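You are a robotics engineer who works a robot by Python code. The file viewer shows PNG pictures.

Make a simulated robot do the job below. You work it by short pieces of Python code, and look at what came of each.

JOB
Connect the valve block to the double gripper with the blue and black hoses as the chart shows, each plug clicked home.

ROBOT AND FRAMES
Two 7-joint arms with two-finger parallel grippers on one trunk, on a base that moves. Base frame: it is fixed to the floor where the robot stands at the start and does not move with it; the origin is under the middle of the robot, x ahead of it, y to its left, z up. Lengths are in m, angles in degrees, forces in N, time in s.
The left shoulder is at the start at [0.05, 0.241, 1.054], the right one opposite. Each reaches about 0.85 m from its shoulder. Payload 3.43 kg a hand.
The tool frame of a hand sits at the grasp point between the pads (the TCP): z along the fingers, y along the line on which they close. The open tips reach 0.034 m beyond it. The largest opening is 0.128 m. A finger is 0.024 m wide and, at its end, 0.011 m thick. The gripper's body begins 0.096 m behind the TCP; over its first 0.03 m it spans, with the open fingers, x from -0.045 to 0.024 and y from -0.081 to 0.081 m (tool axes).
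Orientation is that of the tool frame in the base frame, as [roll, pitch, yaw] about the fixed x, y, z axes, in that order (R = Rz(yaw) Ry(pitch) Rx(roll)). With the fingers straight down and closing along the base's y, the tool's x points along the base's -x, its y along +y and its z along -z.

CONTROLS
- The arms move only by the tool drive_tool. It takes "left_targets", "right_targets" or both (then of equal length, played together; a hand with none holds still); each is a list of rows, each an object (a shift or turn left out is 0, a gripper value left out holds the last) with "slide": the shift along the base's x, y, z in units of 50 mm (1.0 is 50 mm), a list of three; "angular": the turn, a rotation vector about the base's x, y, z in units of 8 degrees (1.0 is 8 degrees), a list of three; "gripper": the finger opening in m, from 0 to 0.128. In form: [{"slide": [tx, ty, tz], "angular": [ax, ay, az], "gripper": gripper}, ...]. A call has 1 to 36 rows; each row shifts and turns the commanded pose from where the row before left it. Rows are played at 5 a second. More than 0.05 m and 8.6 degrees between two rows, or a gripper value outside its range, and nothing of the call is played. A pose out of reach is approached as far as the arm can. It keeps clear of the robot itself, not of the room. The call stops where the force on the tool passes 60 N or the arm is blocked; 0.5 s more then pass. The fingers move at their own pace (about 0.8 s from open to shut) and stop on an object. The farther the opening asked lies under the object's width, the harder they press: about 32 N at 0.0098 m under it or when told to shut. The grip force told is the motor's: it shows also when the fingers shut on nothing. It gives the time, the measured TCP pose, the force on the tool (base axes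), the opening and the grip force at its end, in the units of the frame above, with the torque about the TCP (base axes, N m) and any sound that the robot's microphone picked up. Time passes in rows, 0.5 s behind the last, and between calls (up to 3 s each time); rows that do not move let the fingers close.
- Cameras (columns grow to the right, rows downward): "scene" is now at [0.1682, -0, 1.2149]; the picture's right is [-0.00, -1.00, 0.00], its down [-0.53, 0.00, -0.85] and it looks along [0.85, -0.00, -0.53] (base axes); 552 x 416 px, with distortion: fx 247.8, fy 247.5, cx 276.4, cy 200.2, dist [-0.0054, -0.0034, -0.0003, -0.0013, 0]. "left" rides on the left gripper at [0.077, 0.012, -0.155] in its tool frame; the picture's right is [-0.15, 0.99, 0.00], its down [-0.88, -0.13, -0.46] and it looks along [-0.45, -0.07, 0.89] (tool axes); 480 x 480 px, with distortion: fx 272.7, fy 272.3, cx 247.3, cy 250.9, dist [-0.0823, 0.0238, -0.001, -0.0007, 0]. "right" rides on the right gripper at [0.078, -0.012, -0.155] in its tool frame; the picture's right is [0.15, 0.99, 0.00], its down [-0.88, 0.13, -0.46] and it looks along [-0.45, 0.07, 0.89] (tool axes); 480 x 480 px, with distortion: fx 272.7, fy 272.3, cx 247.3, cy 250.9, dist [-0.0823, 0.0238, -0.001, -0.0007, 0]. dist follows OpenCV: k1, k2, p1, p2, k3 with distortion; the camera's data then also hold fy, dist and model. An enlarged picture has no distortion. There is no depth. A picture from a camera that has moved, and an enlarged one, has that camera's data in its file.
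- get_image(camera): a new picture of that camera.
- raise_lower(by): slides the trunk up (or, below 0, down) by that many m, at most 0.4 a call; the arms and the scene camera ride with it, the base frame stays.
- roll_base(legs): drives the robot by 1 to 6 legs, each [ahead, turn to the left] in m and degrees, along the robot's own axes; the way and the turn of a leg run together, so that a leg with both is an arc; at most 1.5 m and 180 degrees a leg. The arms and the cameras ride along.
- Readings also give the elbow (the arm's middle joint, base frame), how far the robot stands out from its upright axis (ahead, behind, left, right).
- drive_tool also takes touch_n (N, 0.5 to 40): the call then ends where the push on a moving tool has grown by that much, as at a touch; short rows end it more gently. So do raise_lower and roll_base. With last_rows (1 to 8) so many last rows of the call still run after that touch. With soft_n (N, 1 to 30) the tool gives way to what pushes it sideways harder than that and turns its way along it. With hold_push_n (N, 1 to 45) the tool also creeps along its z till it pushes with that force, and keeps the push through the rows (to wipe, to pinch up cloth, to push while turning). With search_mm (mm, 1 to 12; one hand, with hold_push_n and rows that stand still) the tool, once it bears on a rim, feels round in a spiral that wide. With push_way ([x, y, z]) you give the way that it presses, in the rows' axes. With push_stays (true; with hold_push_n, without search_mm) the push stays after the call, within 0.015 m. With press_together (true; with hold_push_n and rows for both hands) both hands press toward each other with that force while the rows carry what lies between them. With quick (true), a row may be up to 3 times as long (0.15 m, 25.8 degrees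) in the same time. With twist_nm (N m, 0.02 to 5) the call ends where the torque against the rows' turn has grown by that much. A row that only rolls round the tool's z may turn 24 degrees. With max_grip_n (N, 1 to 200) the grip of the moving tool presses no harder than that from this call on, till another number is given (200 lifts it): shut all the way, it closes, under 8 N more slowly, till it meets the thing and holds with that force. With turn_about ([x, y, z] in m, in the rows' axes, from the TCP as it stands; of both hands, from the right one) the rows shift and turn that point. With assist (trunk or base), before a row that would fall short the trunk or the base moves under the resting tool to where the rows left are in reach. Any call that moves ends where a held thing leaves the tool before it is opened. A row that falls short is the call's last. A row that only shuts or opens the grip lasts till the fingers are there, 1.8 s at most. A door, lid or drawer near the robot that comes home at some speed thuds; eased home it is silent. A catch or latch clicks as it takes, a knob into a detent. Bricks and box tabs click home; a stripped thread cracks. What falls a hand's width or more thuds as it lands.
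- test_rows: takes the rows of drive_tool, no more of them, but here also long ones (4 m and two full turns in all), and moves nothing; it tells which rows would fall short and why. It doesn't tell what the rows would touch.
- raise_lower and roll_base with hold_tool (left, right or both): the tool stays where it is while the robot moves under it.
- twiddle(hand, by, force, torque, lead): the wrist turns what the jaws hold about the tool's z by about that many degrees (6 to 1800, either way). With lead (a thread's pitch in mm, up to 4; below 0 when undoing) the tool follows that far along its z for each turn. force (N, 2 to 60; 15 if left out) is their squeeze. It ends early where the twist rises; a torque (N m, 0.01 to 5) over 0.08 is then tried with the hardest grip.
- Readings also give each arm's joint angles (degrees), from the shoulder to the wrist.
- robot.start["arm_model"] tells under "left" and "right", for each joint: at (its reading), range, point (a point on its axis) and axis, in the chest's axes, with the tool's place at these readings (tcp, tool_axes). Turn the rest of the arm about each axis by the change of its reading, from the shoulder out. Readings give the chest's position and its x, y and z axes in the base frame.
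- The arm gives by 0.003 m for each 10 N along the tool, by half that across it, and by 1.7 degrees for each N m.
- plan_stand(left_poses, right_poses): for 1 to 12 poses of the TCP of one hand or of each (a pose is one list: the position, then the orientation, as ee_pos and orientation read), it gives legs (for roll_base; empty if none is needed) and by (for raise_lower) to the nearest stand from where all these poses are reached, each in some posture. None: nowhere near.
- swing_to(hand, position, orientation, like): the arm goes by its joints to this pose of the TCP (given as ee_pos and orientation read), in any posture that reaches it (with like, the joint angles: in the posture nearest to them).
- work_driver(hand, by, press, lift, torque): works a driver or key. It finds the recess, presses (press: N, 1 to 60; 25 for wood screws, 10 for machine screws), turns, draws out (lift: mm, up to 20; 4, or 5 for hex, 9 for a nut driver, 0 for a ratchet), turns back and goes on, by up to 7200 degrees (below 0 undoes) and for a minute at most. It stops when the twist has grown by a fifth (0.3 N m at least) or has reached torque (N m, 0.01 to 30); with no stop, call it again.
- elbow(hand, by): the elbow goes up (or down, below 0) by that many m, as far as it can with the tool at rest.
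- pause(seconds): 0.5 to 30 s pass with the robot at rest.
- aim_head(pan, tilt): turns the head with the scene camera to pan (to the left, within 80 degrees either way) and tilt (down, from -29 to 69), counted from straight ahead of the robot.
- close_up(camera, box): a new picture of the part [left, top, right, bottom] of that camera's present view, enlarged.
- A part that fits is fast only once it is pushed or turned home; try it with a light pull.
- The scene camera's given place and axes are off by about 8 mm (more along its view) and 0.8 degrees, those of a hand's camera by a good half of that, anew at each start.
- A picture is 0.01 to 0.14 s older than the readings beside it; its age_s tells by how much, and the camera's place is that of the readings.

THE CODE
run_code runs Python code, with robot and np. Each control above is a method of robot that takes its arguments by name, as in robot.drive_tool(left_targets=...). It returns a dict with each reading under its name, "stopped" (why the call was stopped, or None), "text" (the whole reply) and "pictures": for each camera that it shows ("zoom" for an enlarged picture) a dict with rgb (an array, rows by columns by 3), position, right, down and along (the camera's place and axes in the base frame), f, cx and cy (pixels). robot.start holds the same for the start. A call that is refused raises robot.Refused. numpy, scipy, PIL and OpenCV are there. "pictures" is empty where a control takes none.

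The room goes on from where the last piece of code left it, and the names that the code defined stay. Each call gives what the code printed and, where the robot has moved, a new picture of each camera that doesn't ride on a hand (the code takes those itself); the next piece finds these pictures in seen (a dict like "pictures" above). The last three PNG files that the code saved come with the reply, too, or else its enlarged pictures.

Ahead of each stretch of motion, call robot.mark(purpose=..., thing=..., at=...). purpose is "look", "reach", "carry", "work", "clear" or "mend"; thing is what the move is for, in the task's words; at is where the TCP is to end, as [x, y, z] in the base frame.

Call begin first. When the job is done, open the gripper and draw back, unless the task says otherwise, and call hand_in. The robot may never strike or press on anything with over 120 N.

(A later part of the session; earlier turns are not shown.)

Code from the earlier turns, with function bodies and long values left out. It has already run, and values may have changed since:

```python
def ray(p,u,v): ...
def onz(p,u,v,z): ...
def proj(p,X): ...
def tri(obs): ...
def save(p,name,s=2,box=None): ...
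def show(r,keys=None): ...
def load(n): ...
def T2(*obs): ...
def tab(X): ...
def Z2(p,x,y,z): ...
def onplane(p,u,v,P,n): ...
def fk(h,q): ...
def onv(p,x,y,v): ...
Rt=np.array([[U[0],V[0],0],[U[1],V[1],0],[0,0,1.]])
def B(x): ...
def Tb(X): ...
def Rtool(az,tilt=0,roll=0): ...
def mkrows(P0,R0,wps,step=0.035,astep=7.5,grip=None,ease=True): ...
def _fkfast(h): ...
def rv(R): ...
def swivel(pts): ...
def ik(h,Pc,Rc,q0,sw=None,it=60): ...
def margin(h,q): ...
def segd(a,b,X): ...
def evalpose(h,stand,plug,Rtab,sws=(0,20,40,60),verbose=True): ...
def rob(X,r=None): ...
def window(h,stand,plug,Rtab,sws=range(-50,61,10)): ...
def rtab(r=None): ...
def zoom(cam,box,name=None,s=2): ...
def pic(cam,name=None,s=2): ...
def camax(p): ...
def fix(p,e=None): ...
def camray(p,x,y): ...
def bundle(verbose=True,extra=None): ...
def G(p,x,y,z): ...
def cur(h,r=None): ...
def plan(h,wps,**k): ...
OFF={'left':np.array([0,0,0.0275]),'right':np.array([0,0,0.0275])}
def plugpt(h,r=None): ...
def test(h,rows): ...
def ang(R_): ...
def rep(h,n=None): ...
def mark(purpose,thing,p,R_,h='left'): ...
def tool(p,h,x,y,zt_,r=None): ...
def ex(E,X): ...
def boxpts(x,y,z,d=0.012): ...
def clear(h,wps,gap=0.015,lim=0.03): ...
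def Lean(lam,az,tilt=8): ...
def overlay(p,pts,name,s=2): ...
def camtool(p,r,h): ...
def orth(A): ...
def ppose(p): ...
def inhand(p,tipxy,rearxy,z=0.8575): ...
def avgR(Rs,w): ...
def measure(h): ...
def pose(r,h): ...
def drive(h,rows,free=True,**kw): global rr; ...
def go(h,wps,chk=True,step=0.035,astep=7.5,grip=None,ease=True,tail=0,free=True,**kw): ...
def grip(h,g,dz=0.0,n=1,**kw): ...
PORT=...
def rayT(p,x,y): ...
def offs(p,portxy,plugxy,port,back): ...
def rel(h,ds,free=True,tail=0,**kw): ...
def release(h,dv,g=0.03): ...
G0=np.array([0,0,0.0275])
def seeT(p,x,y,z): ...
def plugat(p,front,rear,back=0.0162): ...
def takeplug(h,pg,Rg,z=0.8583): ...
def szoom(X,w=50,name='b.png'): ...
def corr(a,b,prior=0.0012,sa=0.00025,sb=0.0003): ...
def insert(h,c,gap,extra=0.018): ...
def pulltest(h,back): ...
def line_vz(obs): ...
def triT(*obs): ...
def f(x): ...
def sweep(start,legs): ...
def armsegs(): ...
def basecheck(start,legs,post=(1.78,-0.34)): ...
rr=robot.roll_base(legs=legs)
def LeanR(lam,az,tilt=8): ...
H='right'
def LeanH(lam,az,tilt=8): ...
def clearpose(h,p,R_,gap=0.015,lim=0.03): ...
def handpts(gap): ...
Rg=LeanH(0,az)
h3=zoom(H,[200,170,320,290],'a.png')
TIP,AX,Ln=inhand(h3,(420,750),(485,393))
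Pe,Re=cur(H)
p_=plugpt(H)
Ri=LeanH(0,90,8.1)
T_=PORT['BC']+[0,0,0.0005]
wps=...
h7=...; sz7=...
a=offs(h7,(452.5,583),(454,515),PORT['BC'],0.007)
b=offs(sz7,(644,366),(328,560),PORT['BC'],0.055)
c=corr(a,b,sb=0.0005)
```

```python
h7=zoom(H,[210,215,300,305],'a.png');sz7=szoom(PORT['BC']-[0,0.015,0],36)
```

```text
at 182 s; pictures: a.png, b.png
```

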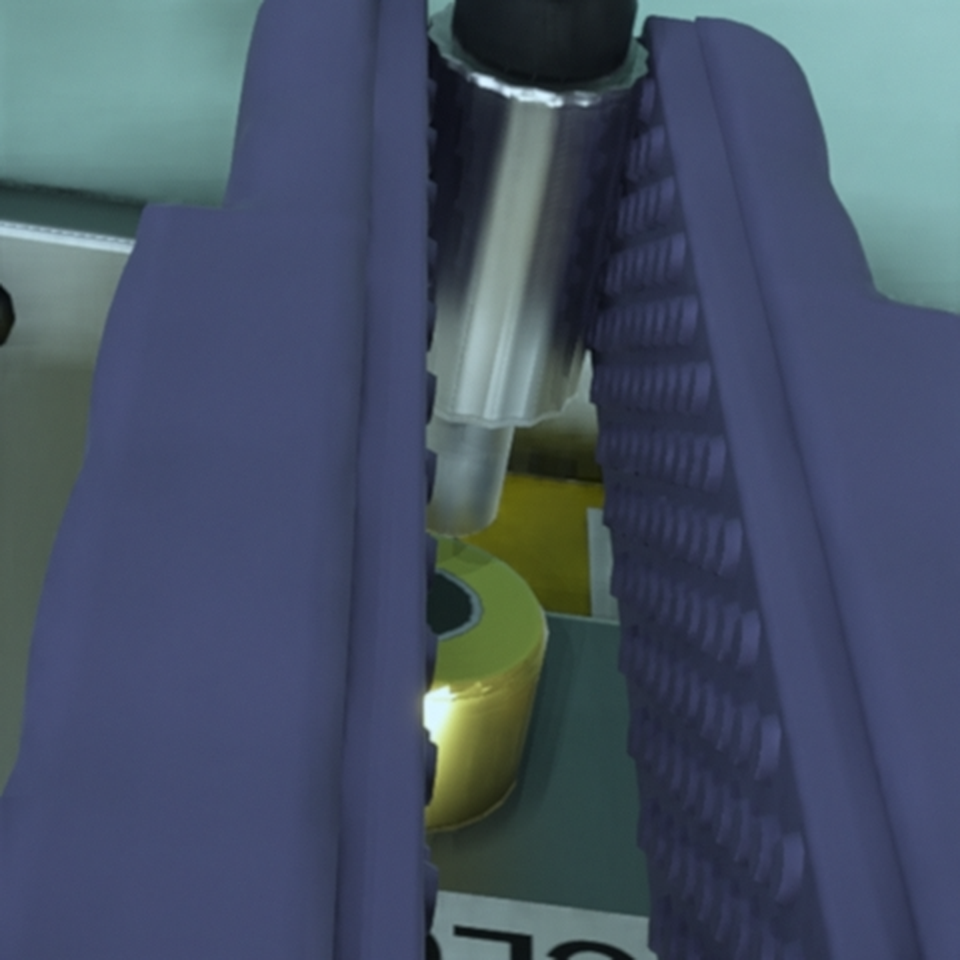

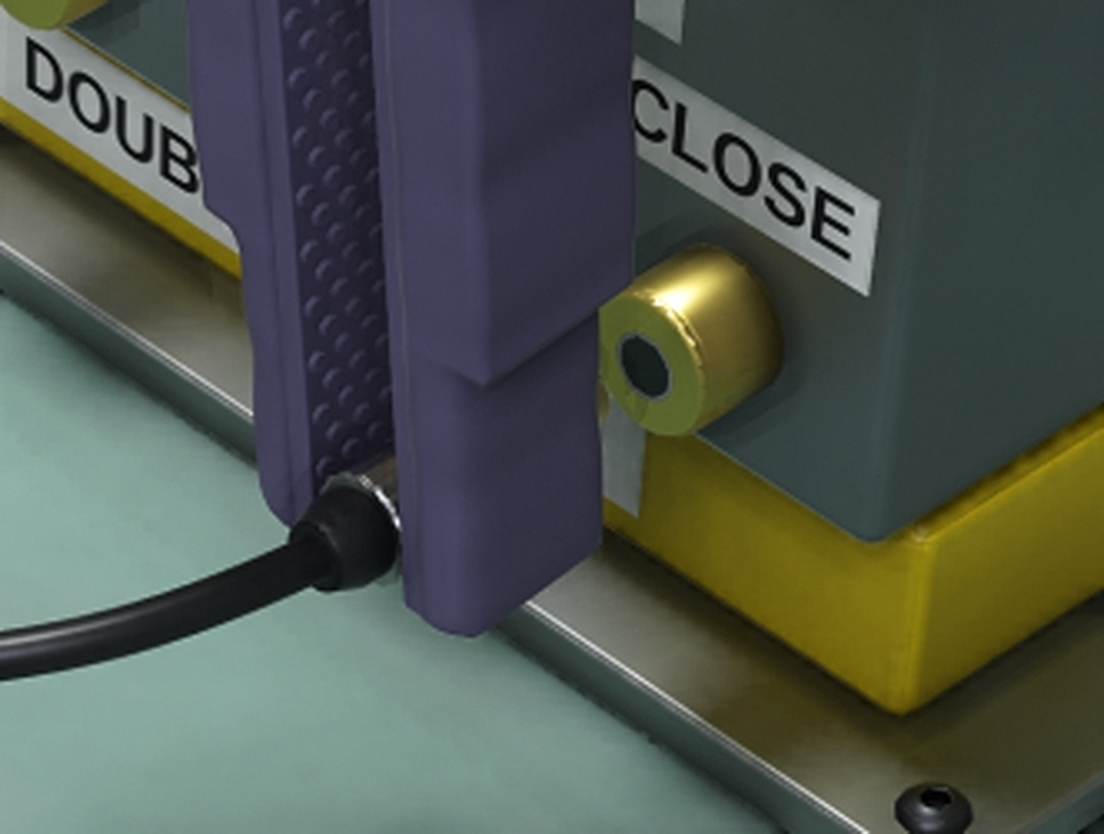

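```python
OFF[H]=np.array([-0.0271,0.0,0.0333]);Ri=LeanH(0,90,10.3)
mark('mend','second black hose, right plug into B CLOSE',PORT['BC']+[0,0.0127,0],Ri,H)
T_=np.array([0.9561,0.3743-0.006,0.9110])
go(H,[(T_,Ri)],step=0.003,astep=2,ease=False,tail=1)
h7=zoom(H,[210,215,300,305],'a.png');sz7=szoom(PORT['BC']-[0,0.015,0],36)
```

```text
dev from rows (mm) [ 1.1  0.6 -0.2] [-0.29  0.1  -0.19]
rows 4 t 182.6 stopped: None
 plugpt [0.9566 0.3685 0.9108] ang [269.9 -10.2  -0. ] F [ 0.1  0.4 -0.7] M [ 0.02 -0.02 -0.02] gap 0.0136 grip 32.4
 q [92.4, 68.9, -103.3, 84.5, -97.5, 82.8, -66.4] elbow [1.238 0.389 1.225] chest z 1.2259
at 183 s; pictures: scene, a.png, b.png
```

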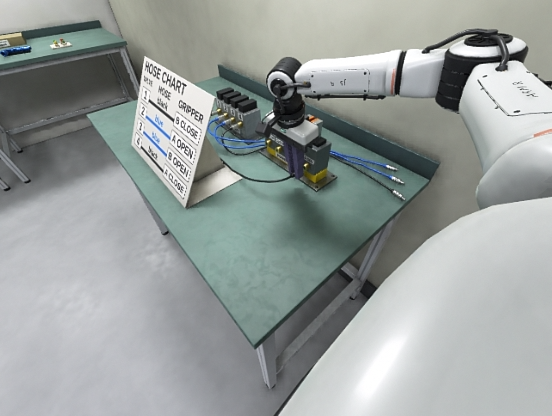

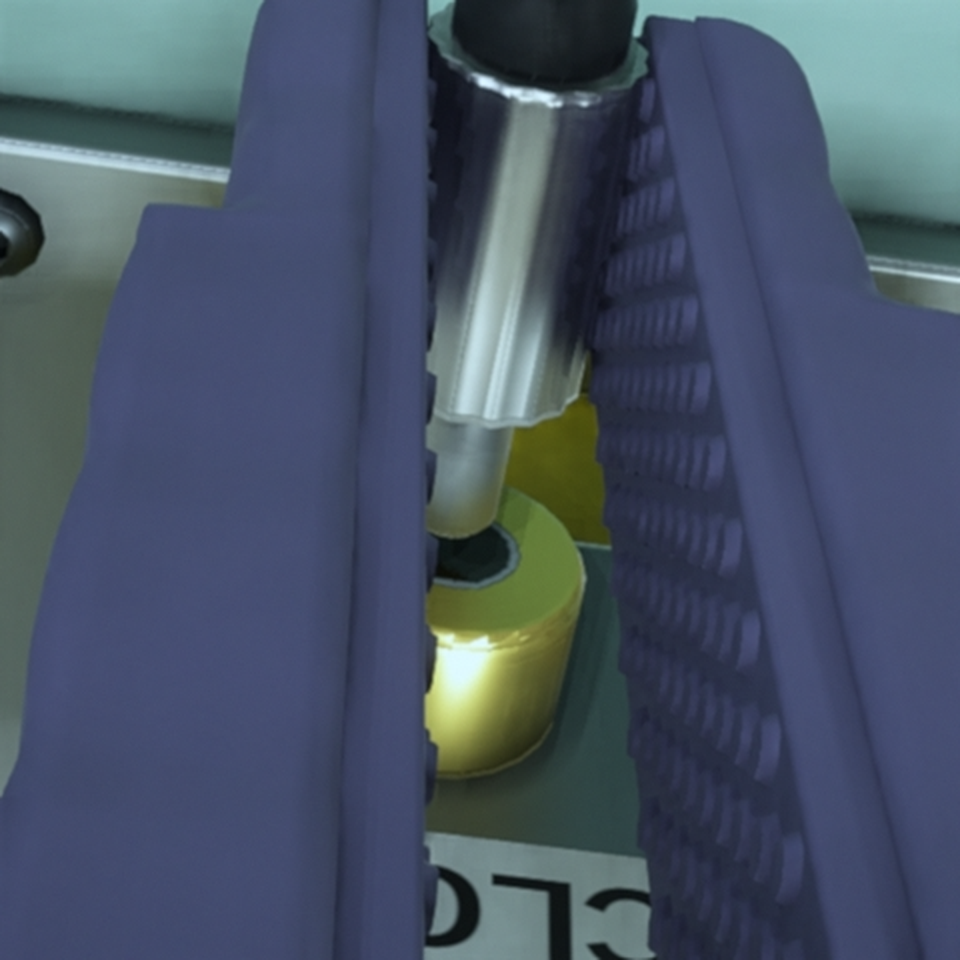

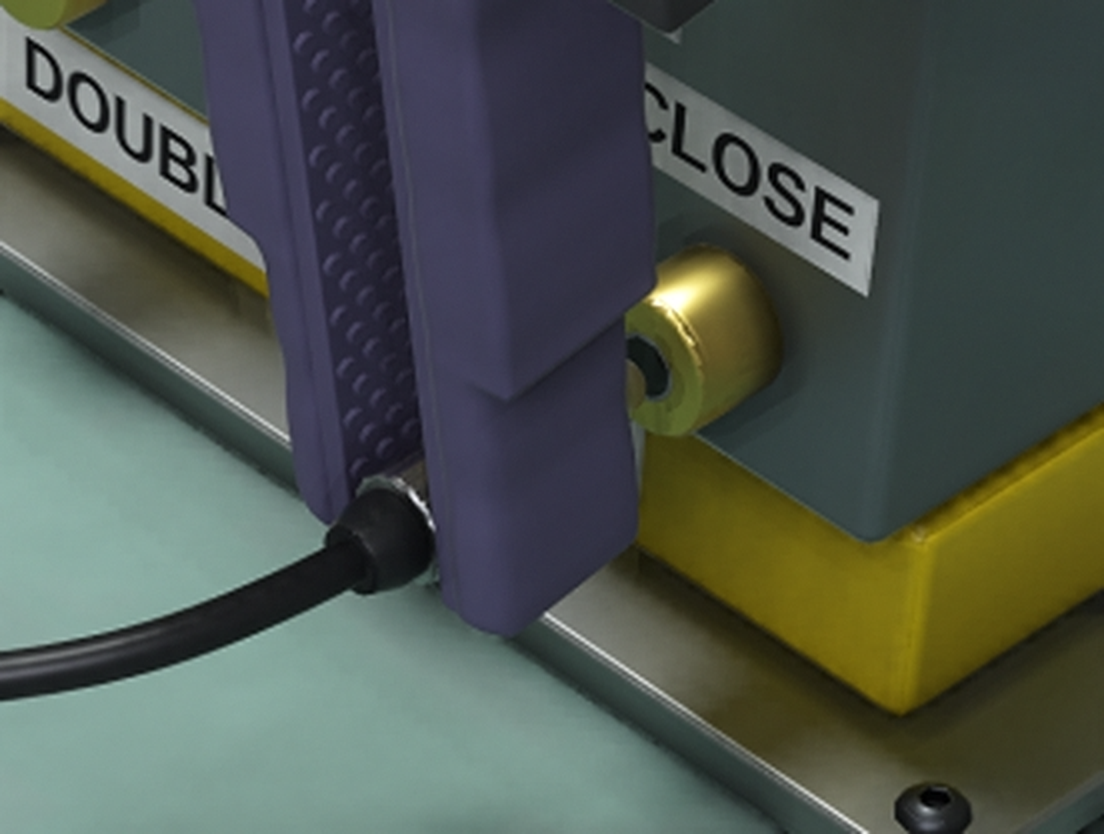

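```python
a=offs(h7,(464,551),(454,510),PORT['BC'],0.004);b=offs(sz7,(644,366),(349,557),PORT['BC'],0.052);c=corr(a,b,sb=0.0005)
mark('work','second black hose, right plug into B CLOSE',PORT['BC']+[0,0.0127,0],Ri,H)
insert(H,c,-a[2],extra=0.012)
h8=zoom(H,[210,215,300,305],'a.png')
```

```text
(array([ 0.9939, -0.1105]), 0.001345441822639503, np.float64(-0.00370173687103309)) (array([ 0.7635, -0.6458]), 0.0015776807010170154, np.float64(-0.05098663632599437)) offset du,dz [ 0.0013 -0.0007]
rows 10 t 185.2 stopped: None
 plugpt [0.9561 0.3865 0.9107] ang [270.3  -8.7   0.2] F [  0.9 -15.8  -4.2] M [-0.54 -0.02 -0.1 ] gap 0.0136 grip 32.4
 q [91.9, 69.8, -102.6, 81.0, -95.9, 82.3, -71.5] elbow [1.242 0.391 1.227] chest z 1.2261
 > heard snap
at 185 s; pictures: scene, a.png
```

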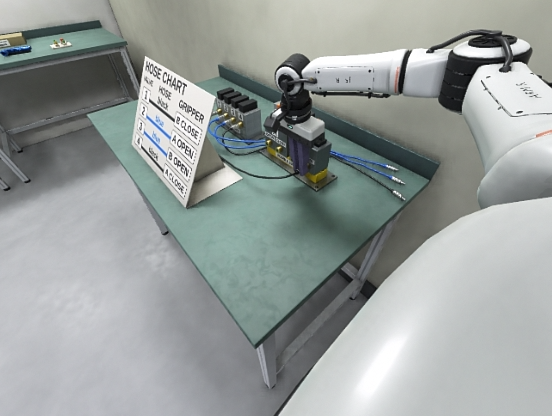

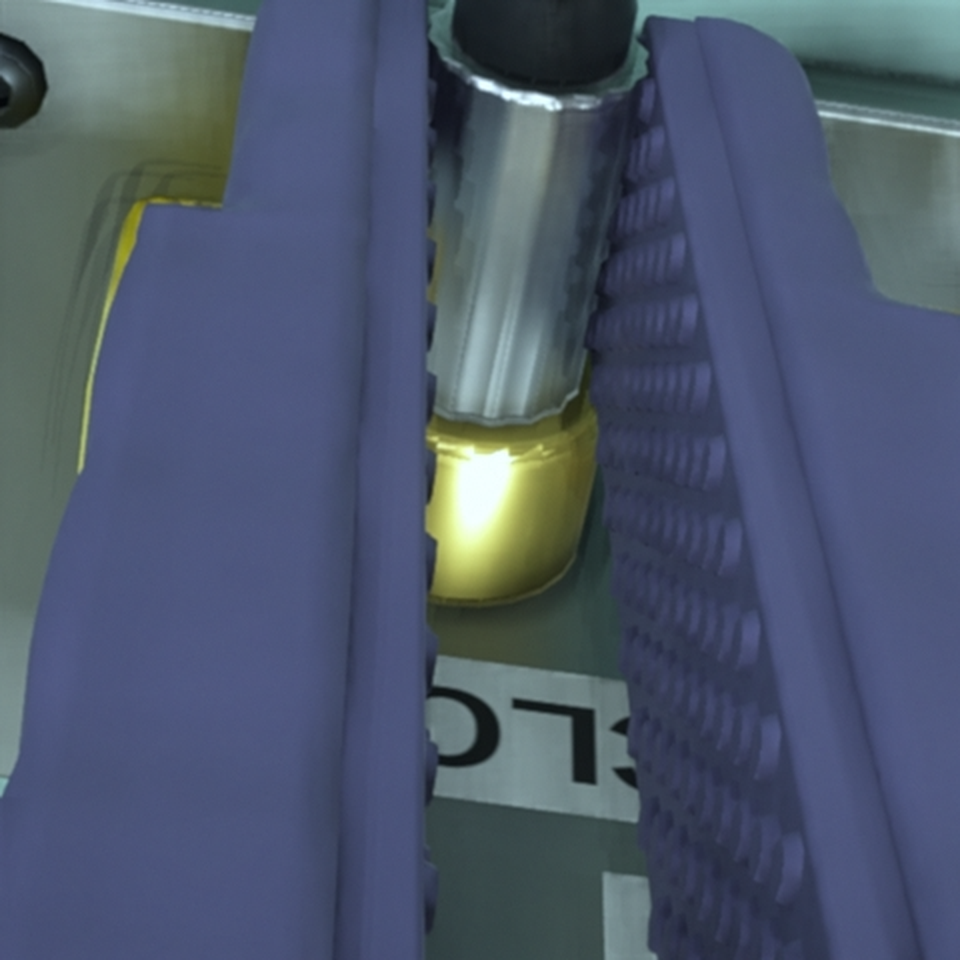

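```python
def Fv(h): return float((Rt.T@np.array(rr[h+'_contact_force']))[1])
def pulltest(h,k=1400.,pull=8.):
    b0=max(0,-Fv(h))/k;b1=pull/k
    ds=([(0,-b0/2,0)]*2 if b0>0.002 else [(0,-b0,0)])+[(0,-b1/3,0)]*3
    rel(h,ds,free=False,tail=2)
    F=Rt.T@np.array(rr[h+'_mean force']);print('pull force',F.round(1));return F
F=pulltest(H)
h8=zoom(H,[210,215,300,305],'a.png')
```

```text
rows 7 t 186.8 stopped: None
 plugpt [0.9562 0.3862 0.9106] ang [269.8 -10.8   0.1] F [-1.9 10.  -1.9] M [ 0.13  0.07 -0.02] gap 0.0136 grip 31.4
 q [91.9, 69.2, -102.7, 82.5, -98.1, 83.1, -68.6] elbow [1.241 0.388 1.225] chest z 1.2255
 > left_mean force [0.03, -0.23, 0.19]
 > right_mean force [2.76, 9.36, -1.69]
pull force [-2.5  9.4 -1.7]
at 187 s; pictures: scene, a.png
```

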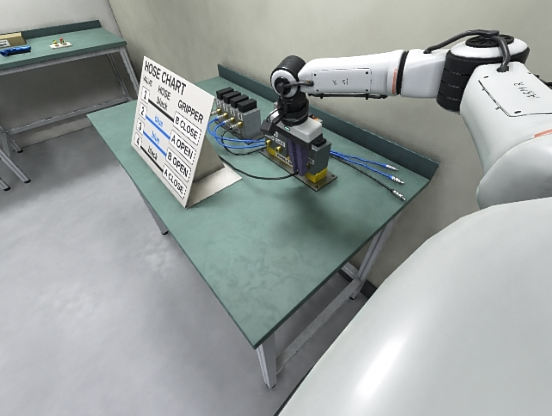

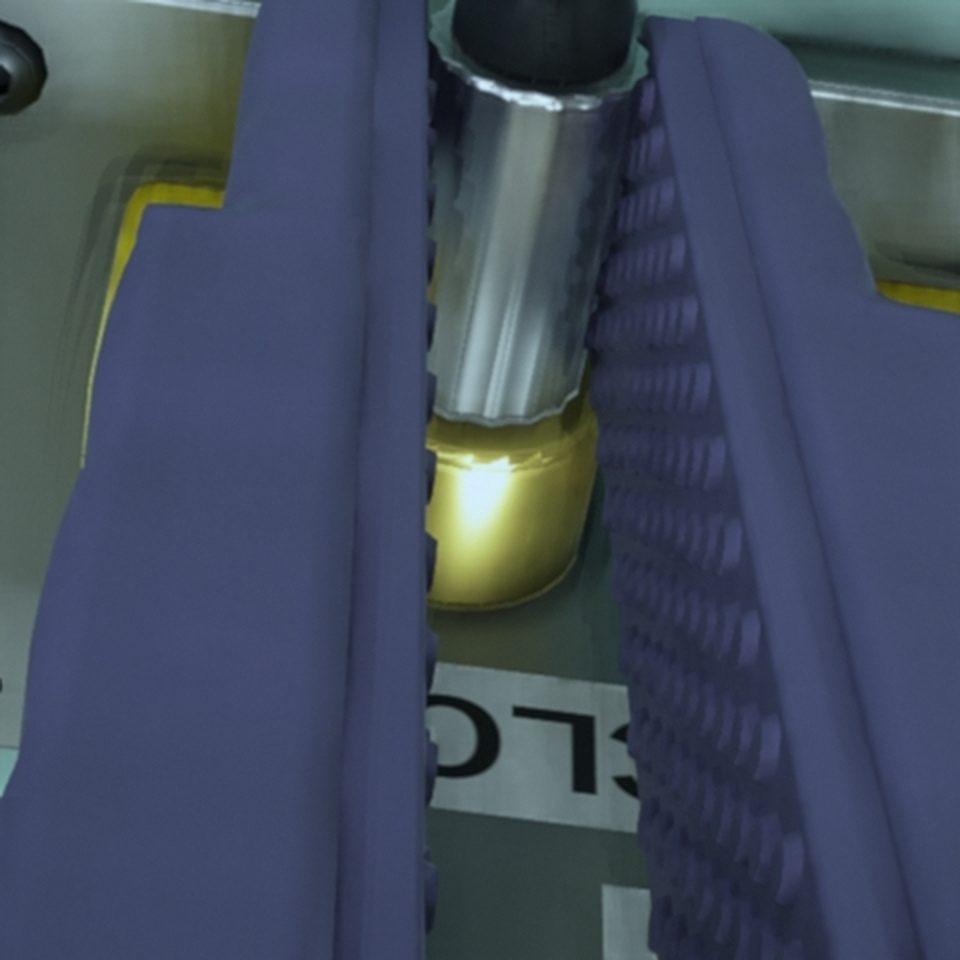

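```python
mark('clear','second black hose, right plug',PORT['BC']+[0,0.0127,0]-0.05*Ri[:,2],Ri,H)
release(H,0.0068,g=0.03)
OFF[H]=G0.copy();p_=plugpt(H);R_=cur(H)[1]
Rg=LeanH(0,-8.1);pg=np.array([1.1712,0.5347,0.8585])
wps=[(p_-0.035*R_[:,2]+[0,-0.003,0],R_),((1.06,0.36,0.98),LeanH(0,60)),((1.15,0.49,0.95),LeanH(0,10)),(pg+[0,0,0.035],Rg)]
clear(H,wps,0.03)
mark('reach','black hose, right plug',pg,Rg,H)
if go(H,wps,step=0.04,astep=8,tail=1):
    h1=pic(H,'l.png');hz1=zoom(H,[200,170,320,290],'a.png')
```

```text
rows 3 t 188.1 stopped: None
 plugpt [0.9573 0.3859 0.9118] ang [270.  -10.2   0.1] F [ 0.4  0.1 -0.6] M [ 0.02 -0.02  0.  ] gap 0.0297 grip 0.0
 q [91.8, 69.7, -102.5, 82.2, -97.6, 83.0, -69.7] elbow [1.243 0.392 1.225] chest z 1.2259
 > left_mean force [0.0, -0.08, -0.06]
 > right_mean force [-0.33, 0.0, -0.53]
clear {('finger', 'grip'): (0.012, 0.22), ('finger', 'jaws'): (0.023, 0.19), ('finger', 'boss6'): (0.013, 0.03), ('finger', 'boss7'): (0.007, 0.03), ('finger', 'jawbase'): (0.019, 0.22), ('body', 'jaws'): (0.021, 0.03)}
 dev from rows (mm) [-2.5 -1.3 -0.6] [-0.12  0.22  0.14]
rows 16 t 191.7 stopped: None
 plugpt [1.169  0.5336 0.893 ] ang [172.   -7.8   0.1] F [-1.1 -0.7 -0.4] M [-0.02 -0.03  0.  ] gap 0.0297 grip 0.0
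 q [95.0, 101.5, -106.7, 77.5, -89.6, 86.0, -9.3] elbow [1.408 0.433 1.216] chest z 1.2236
at 192 s; pictures: scene, l.png, a.png
```

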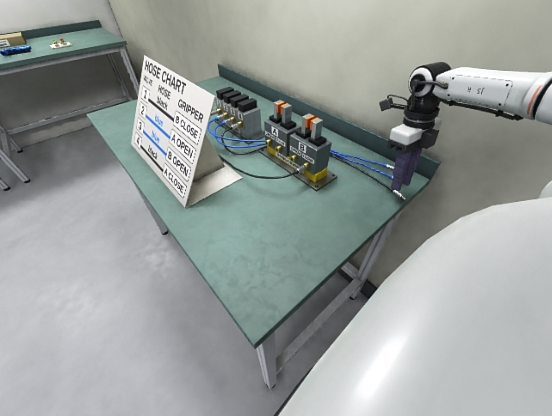

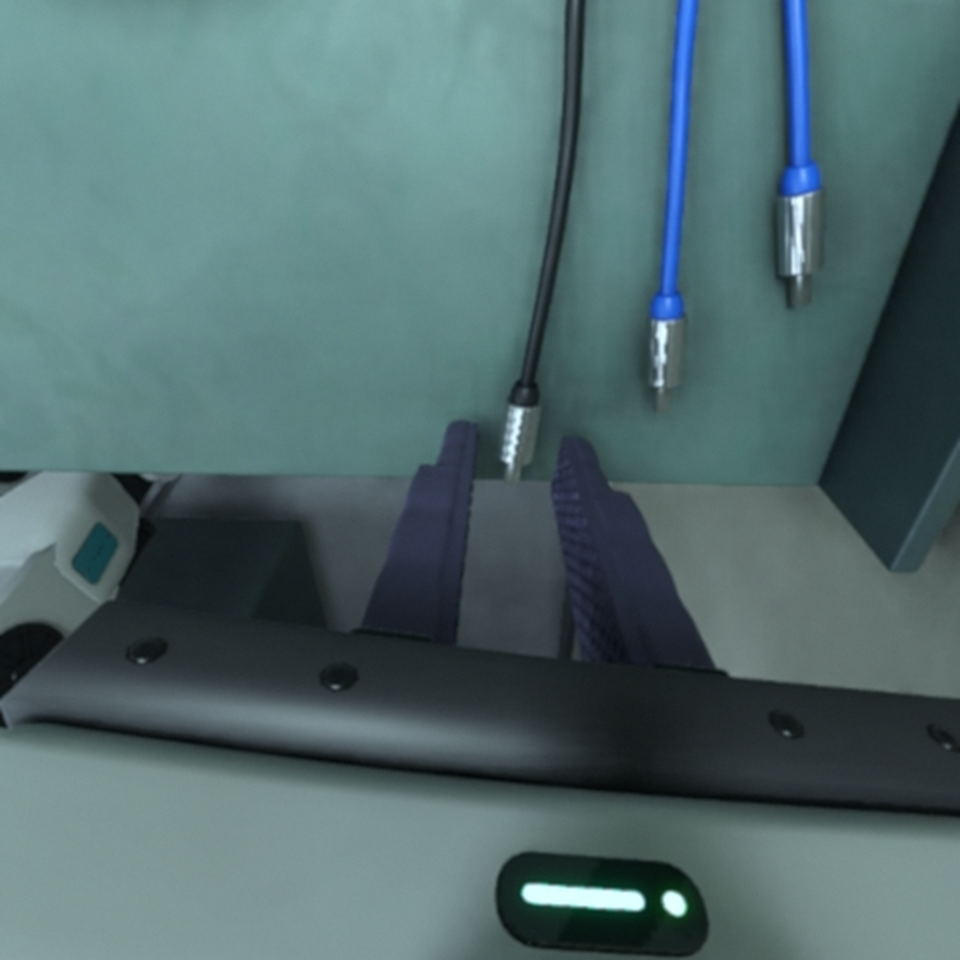

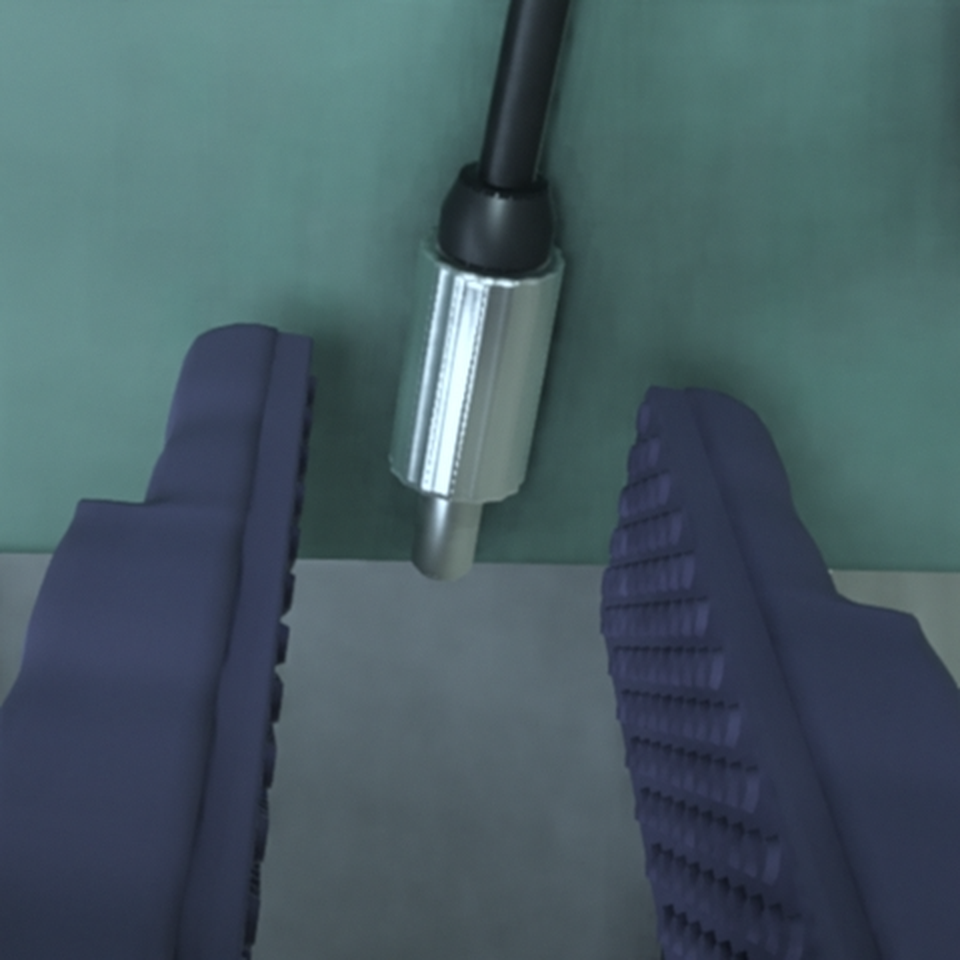

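```python
print(plugat(h1,(664,385),(668,317)),plugat(h1,(799,271),(801,192)))
pg,az=plugat(hz1,(457,472),(493,251),back=0.0168);Rg=LeanH(0,az)
takeplug(H,pg,Rg)
grip(H,0.0,dz=0.0004,n=4,free=False)
h3=zoom(H,[200,170,320,290],'a.png');s=szoom(pg+[0,0,0.01],40)
```

```text
front [1.1504 0.5917 0.8575] len 0.0272 az 6.301709361351619
front [1.1052 0.6336 0.8575] len 0.0262 az 14.641368224625136
(array([1.1343, 0.5899, 0.8575]), np.float64(6.301709361351619)) (array([1.0896, 0.6295, 0.8575]), np.float64(14.641368224625136))
front [1.1855 0.5328 0.8575] len 0.0264 az 353.31118635248646
 dev from rows (mm) [0.3 0.5 0.4] [ 0.39 -0.21 -0.28]
rows 3 t 192.7 stopped: None
 plugpt [1.1689 0.5351 0.8635] ang [173.2  -8.1  -0.2] F [ 1.2  0.7 -0.5] M [-0.02 -0.   -0.01] gap 0.0297 grip 0.0
 q [92.3, 99.6, -110.8, 75.8, -87.6, 80.0, -10.3] elbow [1.397 0.433 1.214] chest z 1.2236
rows 6 t 194.4 stopped: stopped in row 6 (right hand): the force on the tool changed by as much as was asked; the commanded pose now lies on the row's line, as far along as the tool got
 plugpt [1.1692 0.5362 0.8582] ang [173.1  -8.1  -0.3] F [-0.7  0.2 -0.6] M [ 0.03  0.01 -0.03] gap 0.0297 grip 0.3
 q [91.7, 99.4, -111.4, 75.6, -87.1, 78.8, -10.5] elbow [1.397 0.435 1.217] chest z 1.2236
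rows 5 t 196.6 stopped: None
 plugpt [1.1704 0.5368 0.8586] ang [173.1  -8.2  -0.2] F [ 0.9 -0.6  0.5] M [0.01 0.01 0.03] gap 0.0135 grip 32.4
 q [91.7, 99.2, -111.4, 75.2, -87.0, 78.8, -10.8] elbow [1.398 0.431 1.216] chest z 1.2236
 > left_mean force [-0.18, -0.06, -0.01]
 > right_mean force [-0.18, -0.08, 0.1]
at 197 s; pictures: scene, a.png, b.png
```

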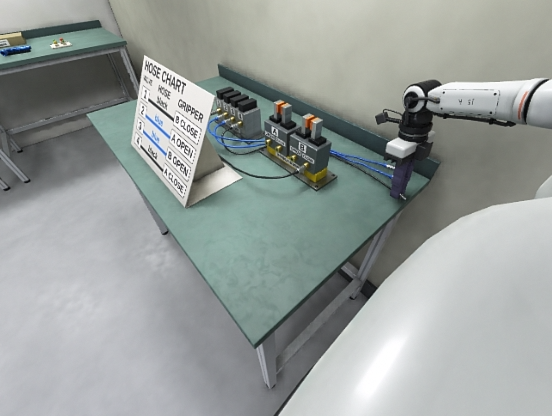

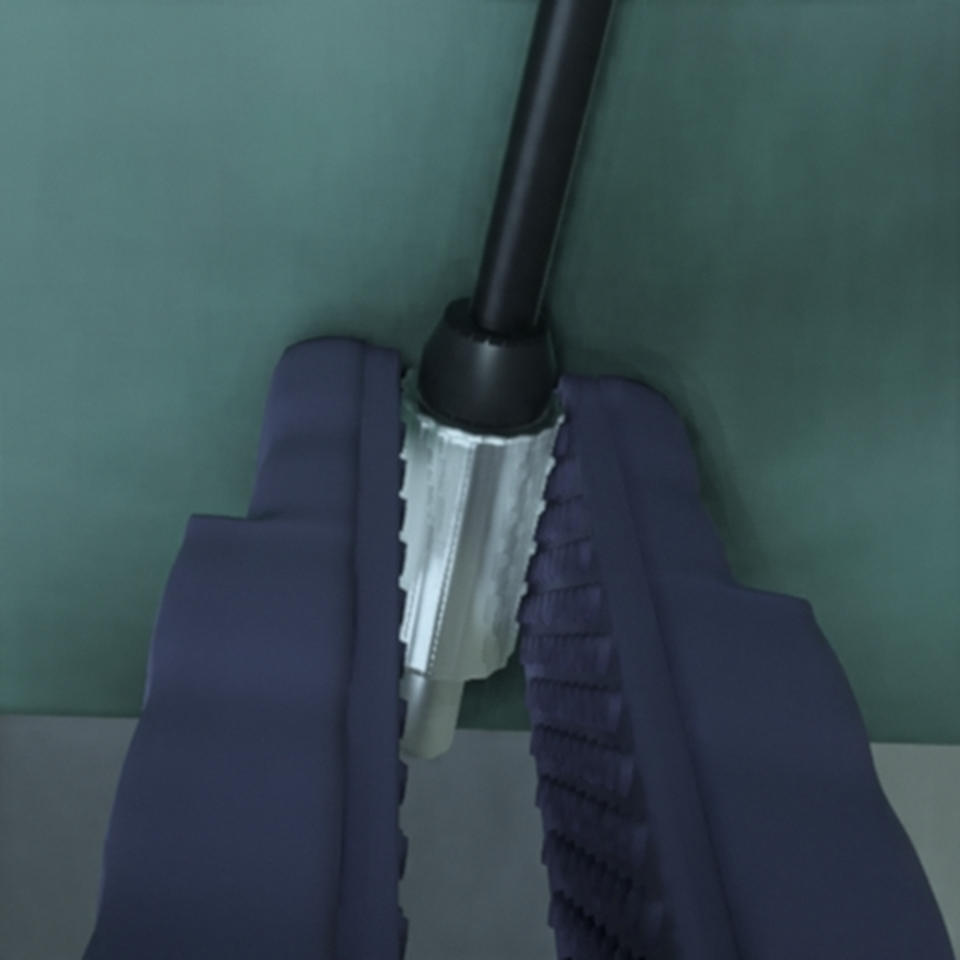

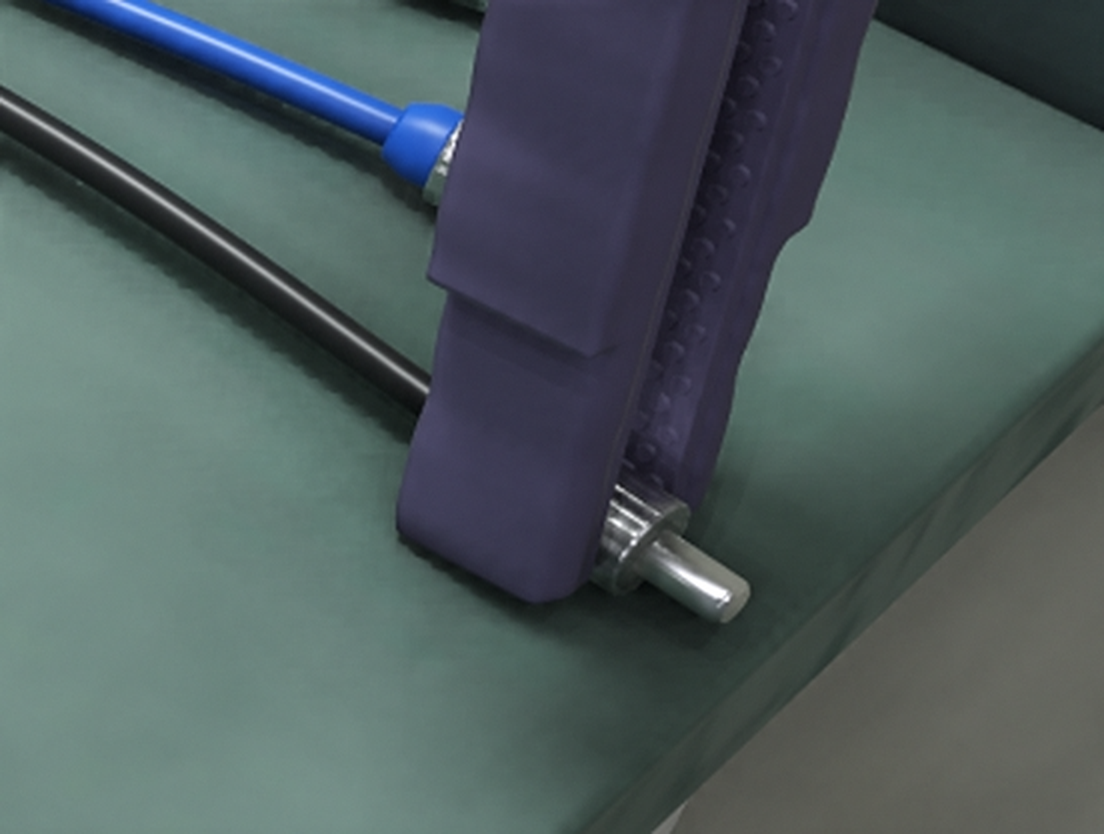

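```python
TIP,AX,Ln=inhand(h3,(420,741),(485,398));print(TIP,AX,Ln)
p_=plugpt(H)
mark('carry','black hose, right plug',PORT['AC']-[0,0.034,0],LeanH(17,90),H)
wps=[(p_+[-0.008,0,0.035],Rg),((1.05,0.52,1.06),LeanH(10,0)),((0.87,0.48,1.20),LeanH(30,8)),((0.86,0.41,1.21),LeanH(30,14))]
clear(H,wps)
if go(H,wps,step=0.035,astep=7):
    h5=pic(H,'l.png');s=zoom('scene',[195,10,375,200],'a.png')
```

```text
[-0.0282 -0.0001  0.0333] [-0.99    0.0039  0.1407] 0.039187675316985165
clear {}
 dev from rows (mm) [-1.3 -1.8 -0.2] [-0.04  0.11  0.56]
rows 17 t 200.5 stopped: None
 plugpt [0.8594 0.4091 1.2099] ang [192.4  21.3  -6.9] F [-0.4 -0.6 -0.3] M [ 0.04 -0.01  0.05] gap 0.0135 grip 31.2
 q [114.9, 59.3, -81.1, 49.7, -100.5, 98.9, -18.9] elbow [1.214 0.36  1.301] chest z 1.2241
at 200 s; pictures: scene, l.png, a.png
```

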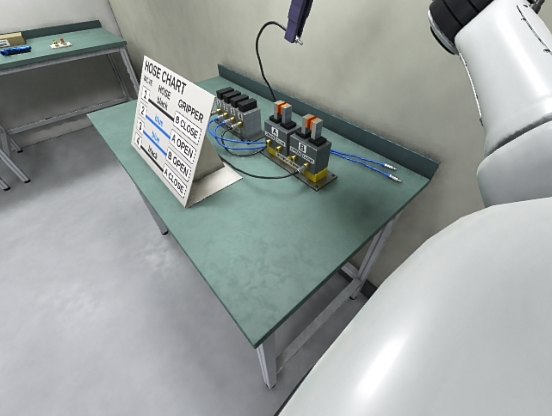

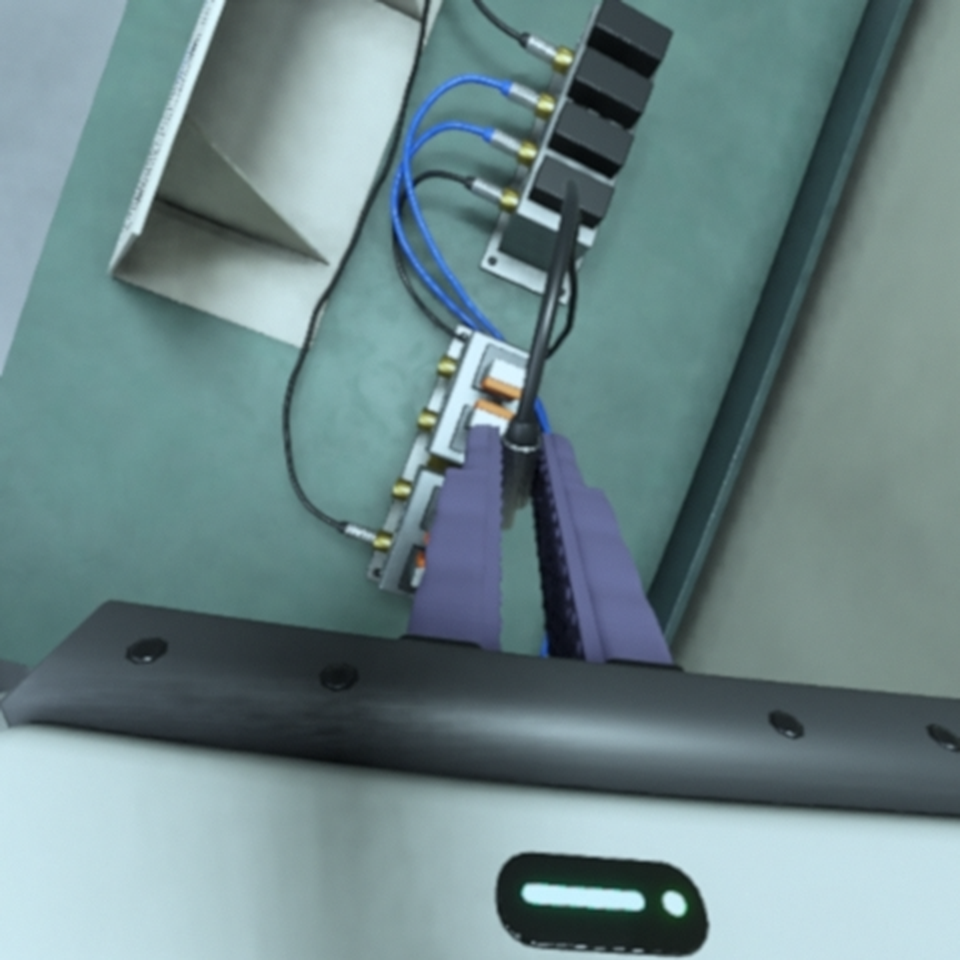

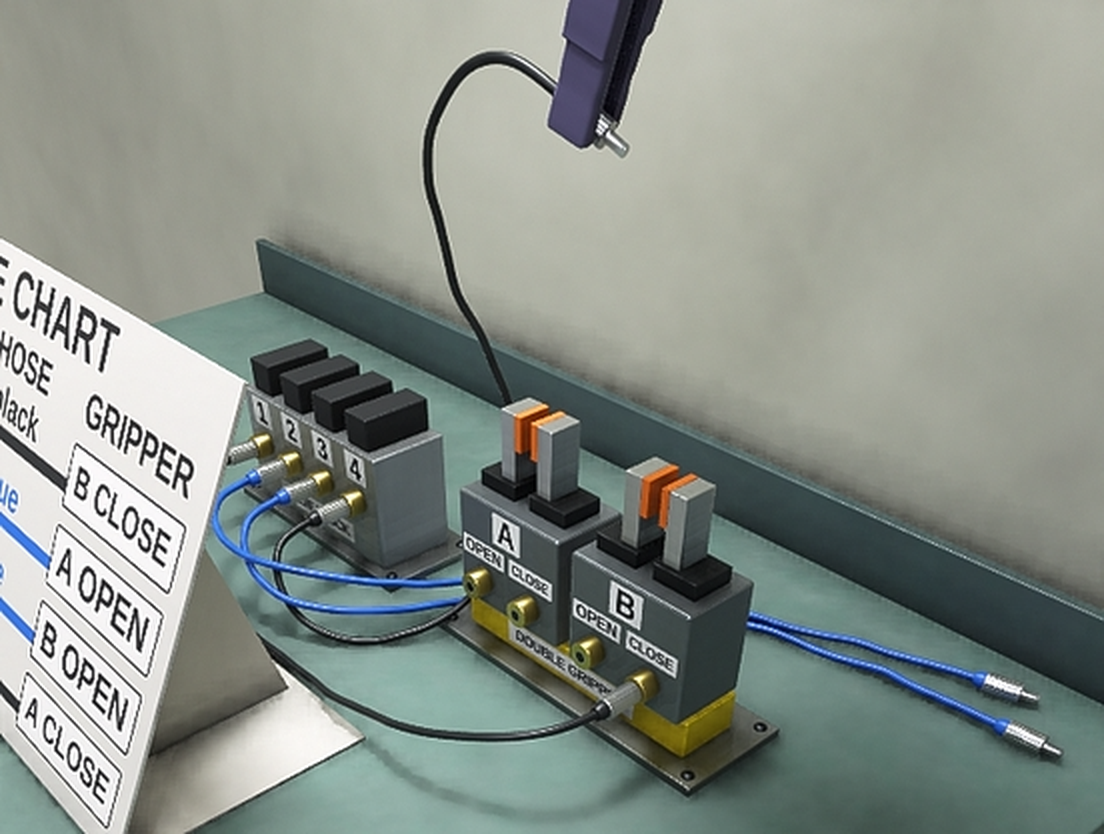

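```python
wps=[((0.835,0.35,1.235),LeanH(30,14)),((0.85,0.30,1.235),LeanH(28,12)),((0.95,0.27,1.20),LeanH(18,12))]
clear(H,wps)
if go(H,wps,step=0.03,astep=7):
    h5=pic(H,'l.png');s=zoom('scene',[180,10,360,200],'a.png')
```

```text
clear {}
 dev from rows (mm) [0.3 0.6 0.6] [-0.04 -0.24  0.26]
rows 9 t 202.7 stopped: None
 plugpt [0.9502 0.2702 1.2002] ang [191.6   9.5  -3.6] F [ 0.2 -0.5 -0.7] M [ 0.01 -0.06 -0.03] gap 0.0135 grip 32.2
 q [120.6, 62.3, -88.8, 81.3, -85.8, 111.8, 13.8] elbow [1.231 0.368 1.306] chest z 1.2235
at 203 s; pictures: scene, l.png, a.png
```

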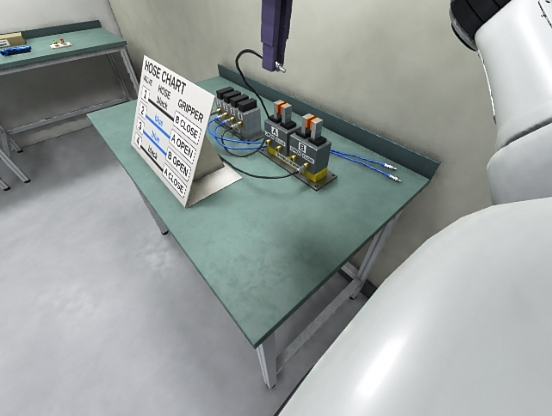

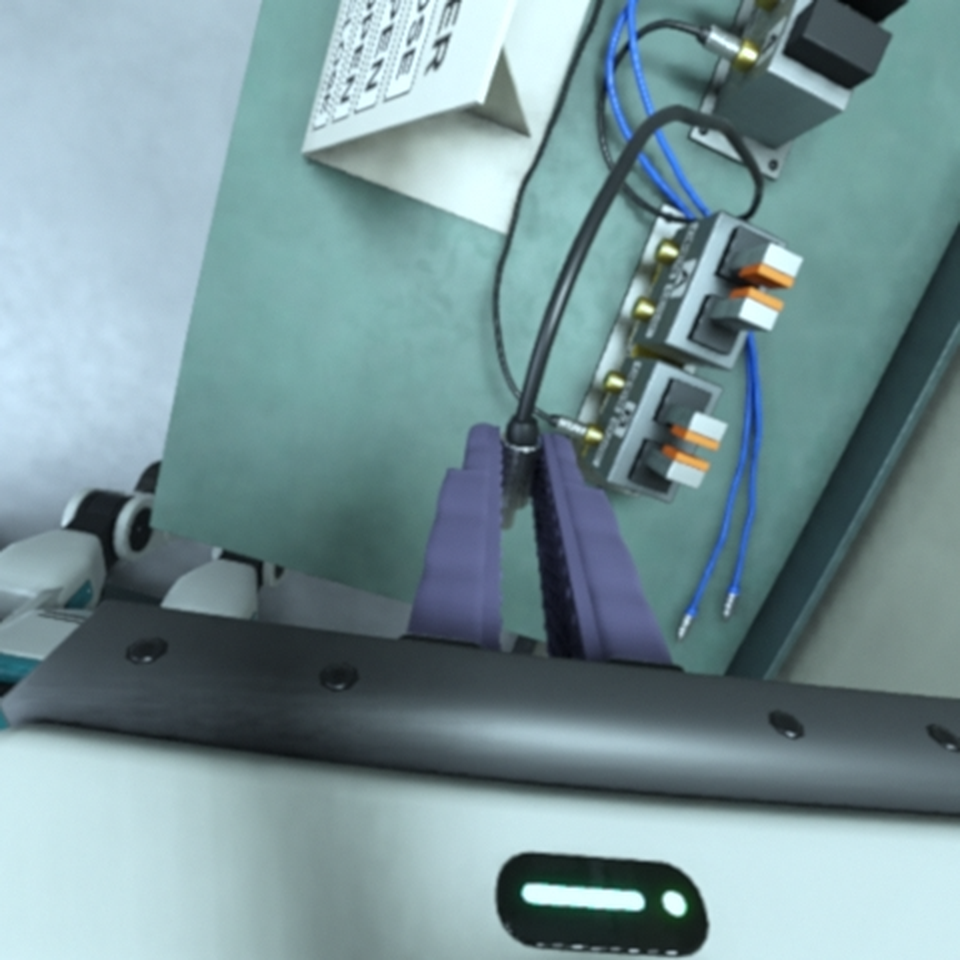

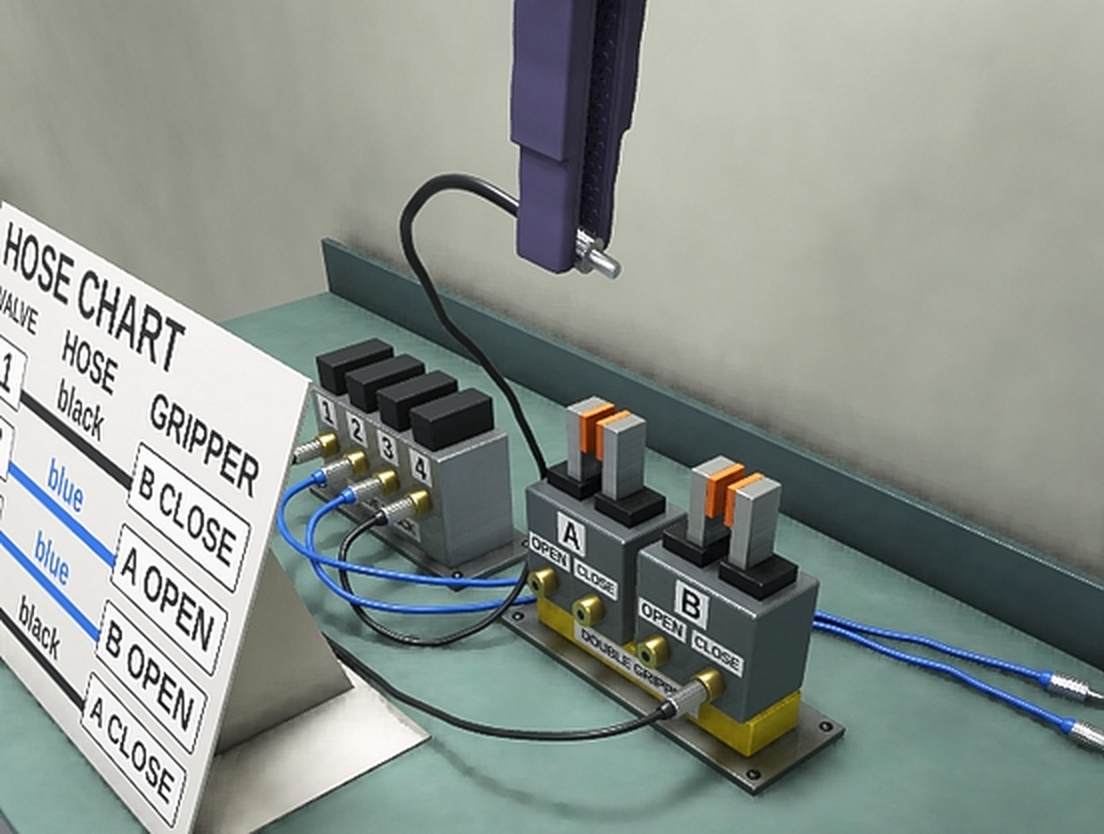

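```python
wps=[((1.05,0.235,1.10),LeanH(5,5)),((1.10,0.22,0.99),LeanH(0,5))]
clear(H,wps)
if go(H,wps,step=0.03,astep=7):
    h5=pic(H,'l.png');s=zoom('scene',[180,70,360,240],'a.png')
```

```text
clear {}
 dev from rows (mm) [ 1.  -0.4  0.1] [-0.17  0.41 -0.16]
rows 10 t 205.1 stopped: None
 plugpt [1.1003 0.2198 0.99  ] ang [184.9  -7.8   0.1] F [ 0.4 -0.   0.1] M [ 0.01  0.03 -0.03] gap 0.0135 grip 32.0
 q [99.8, 79.9, -95.5, 117.9, -81.6, 98.7, 40.2] elbow [1.295 0.416 1.236] chest z 1.2235
at 205 s; pictures: scene, l.png, a.png
```

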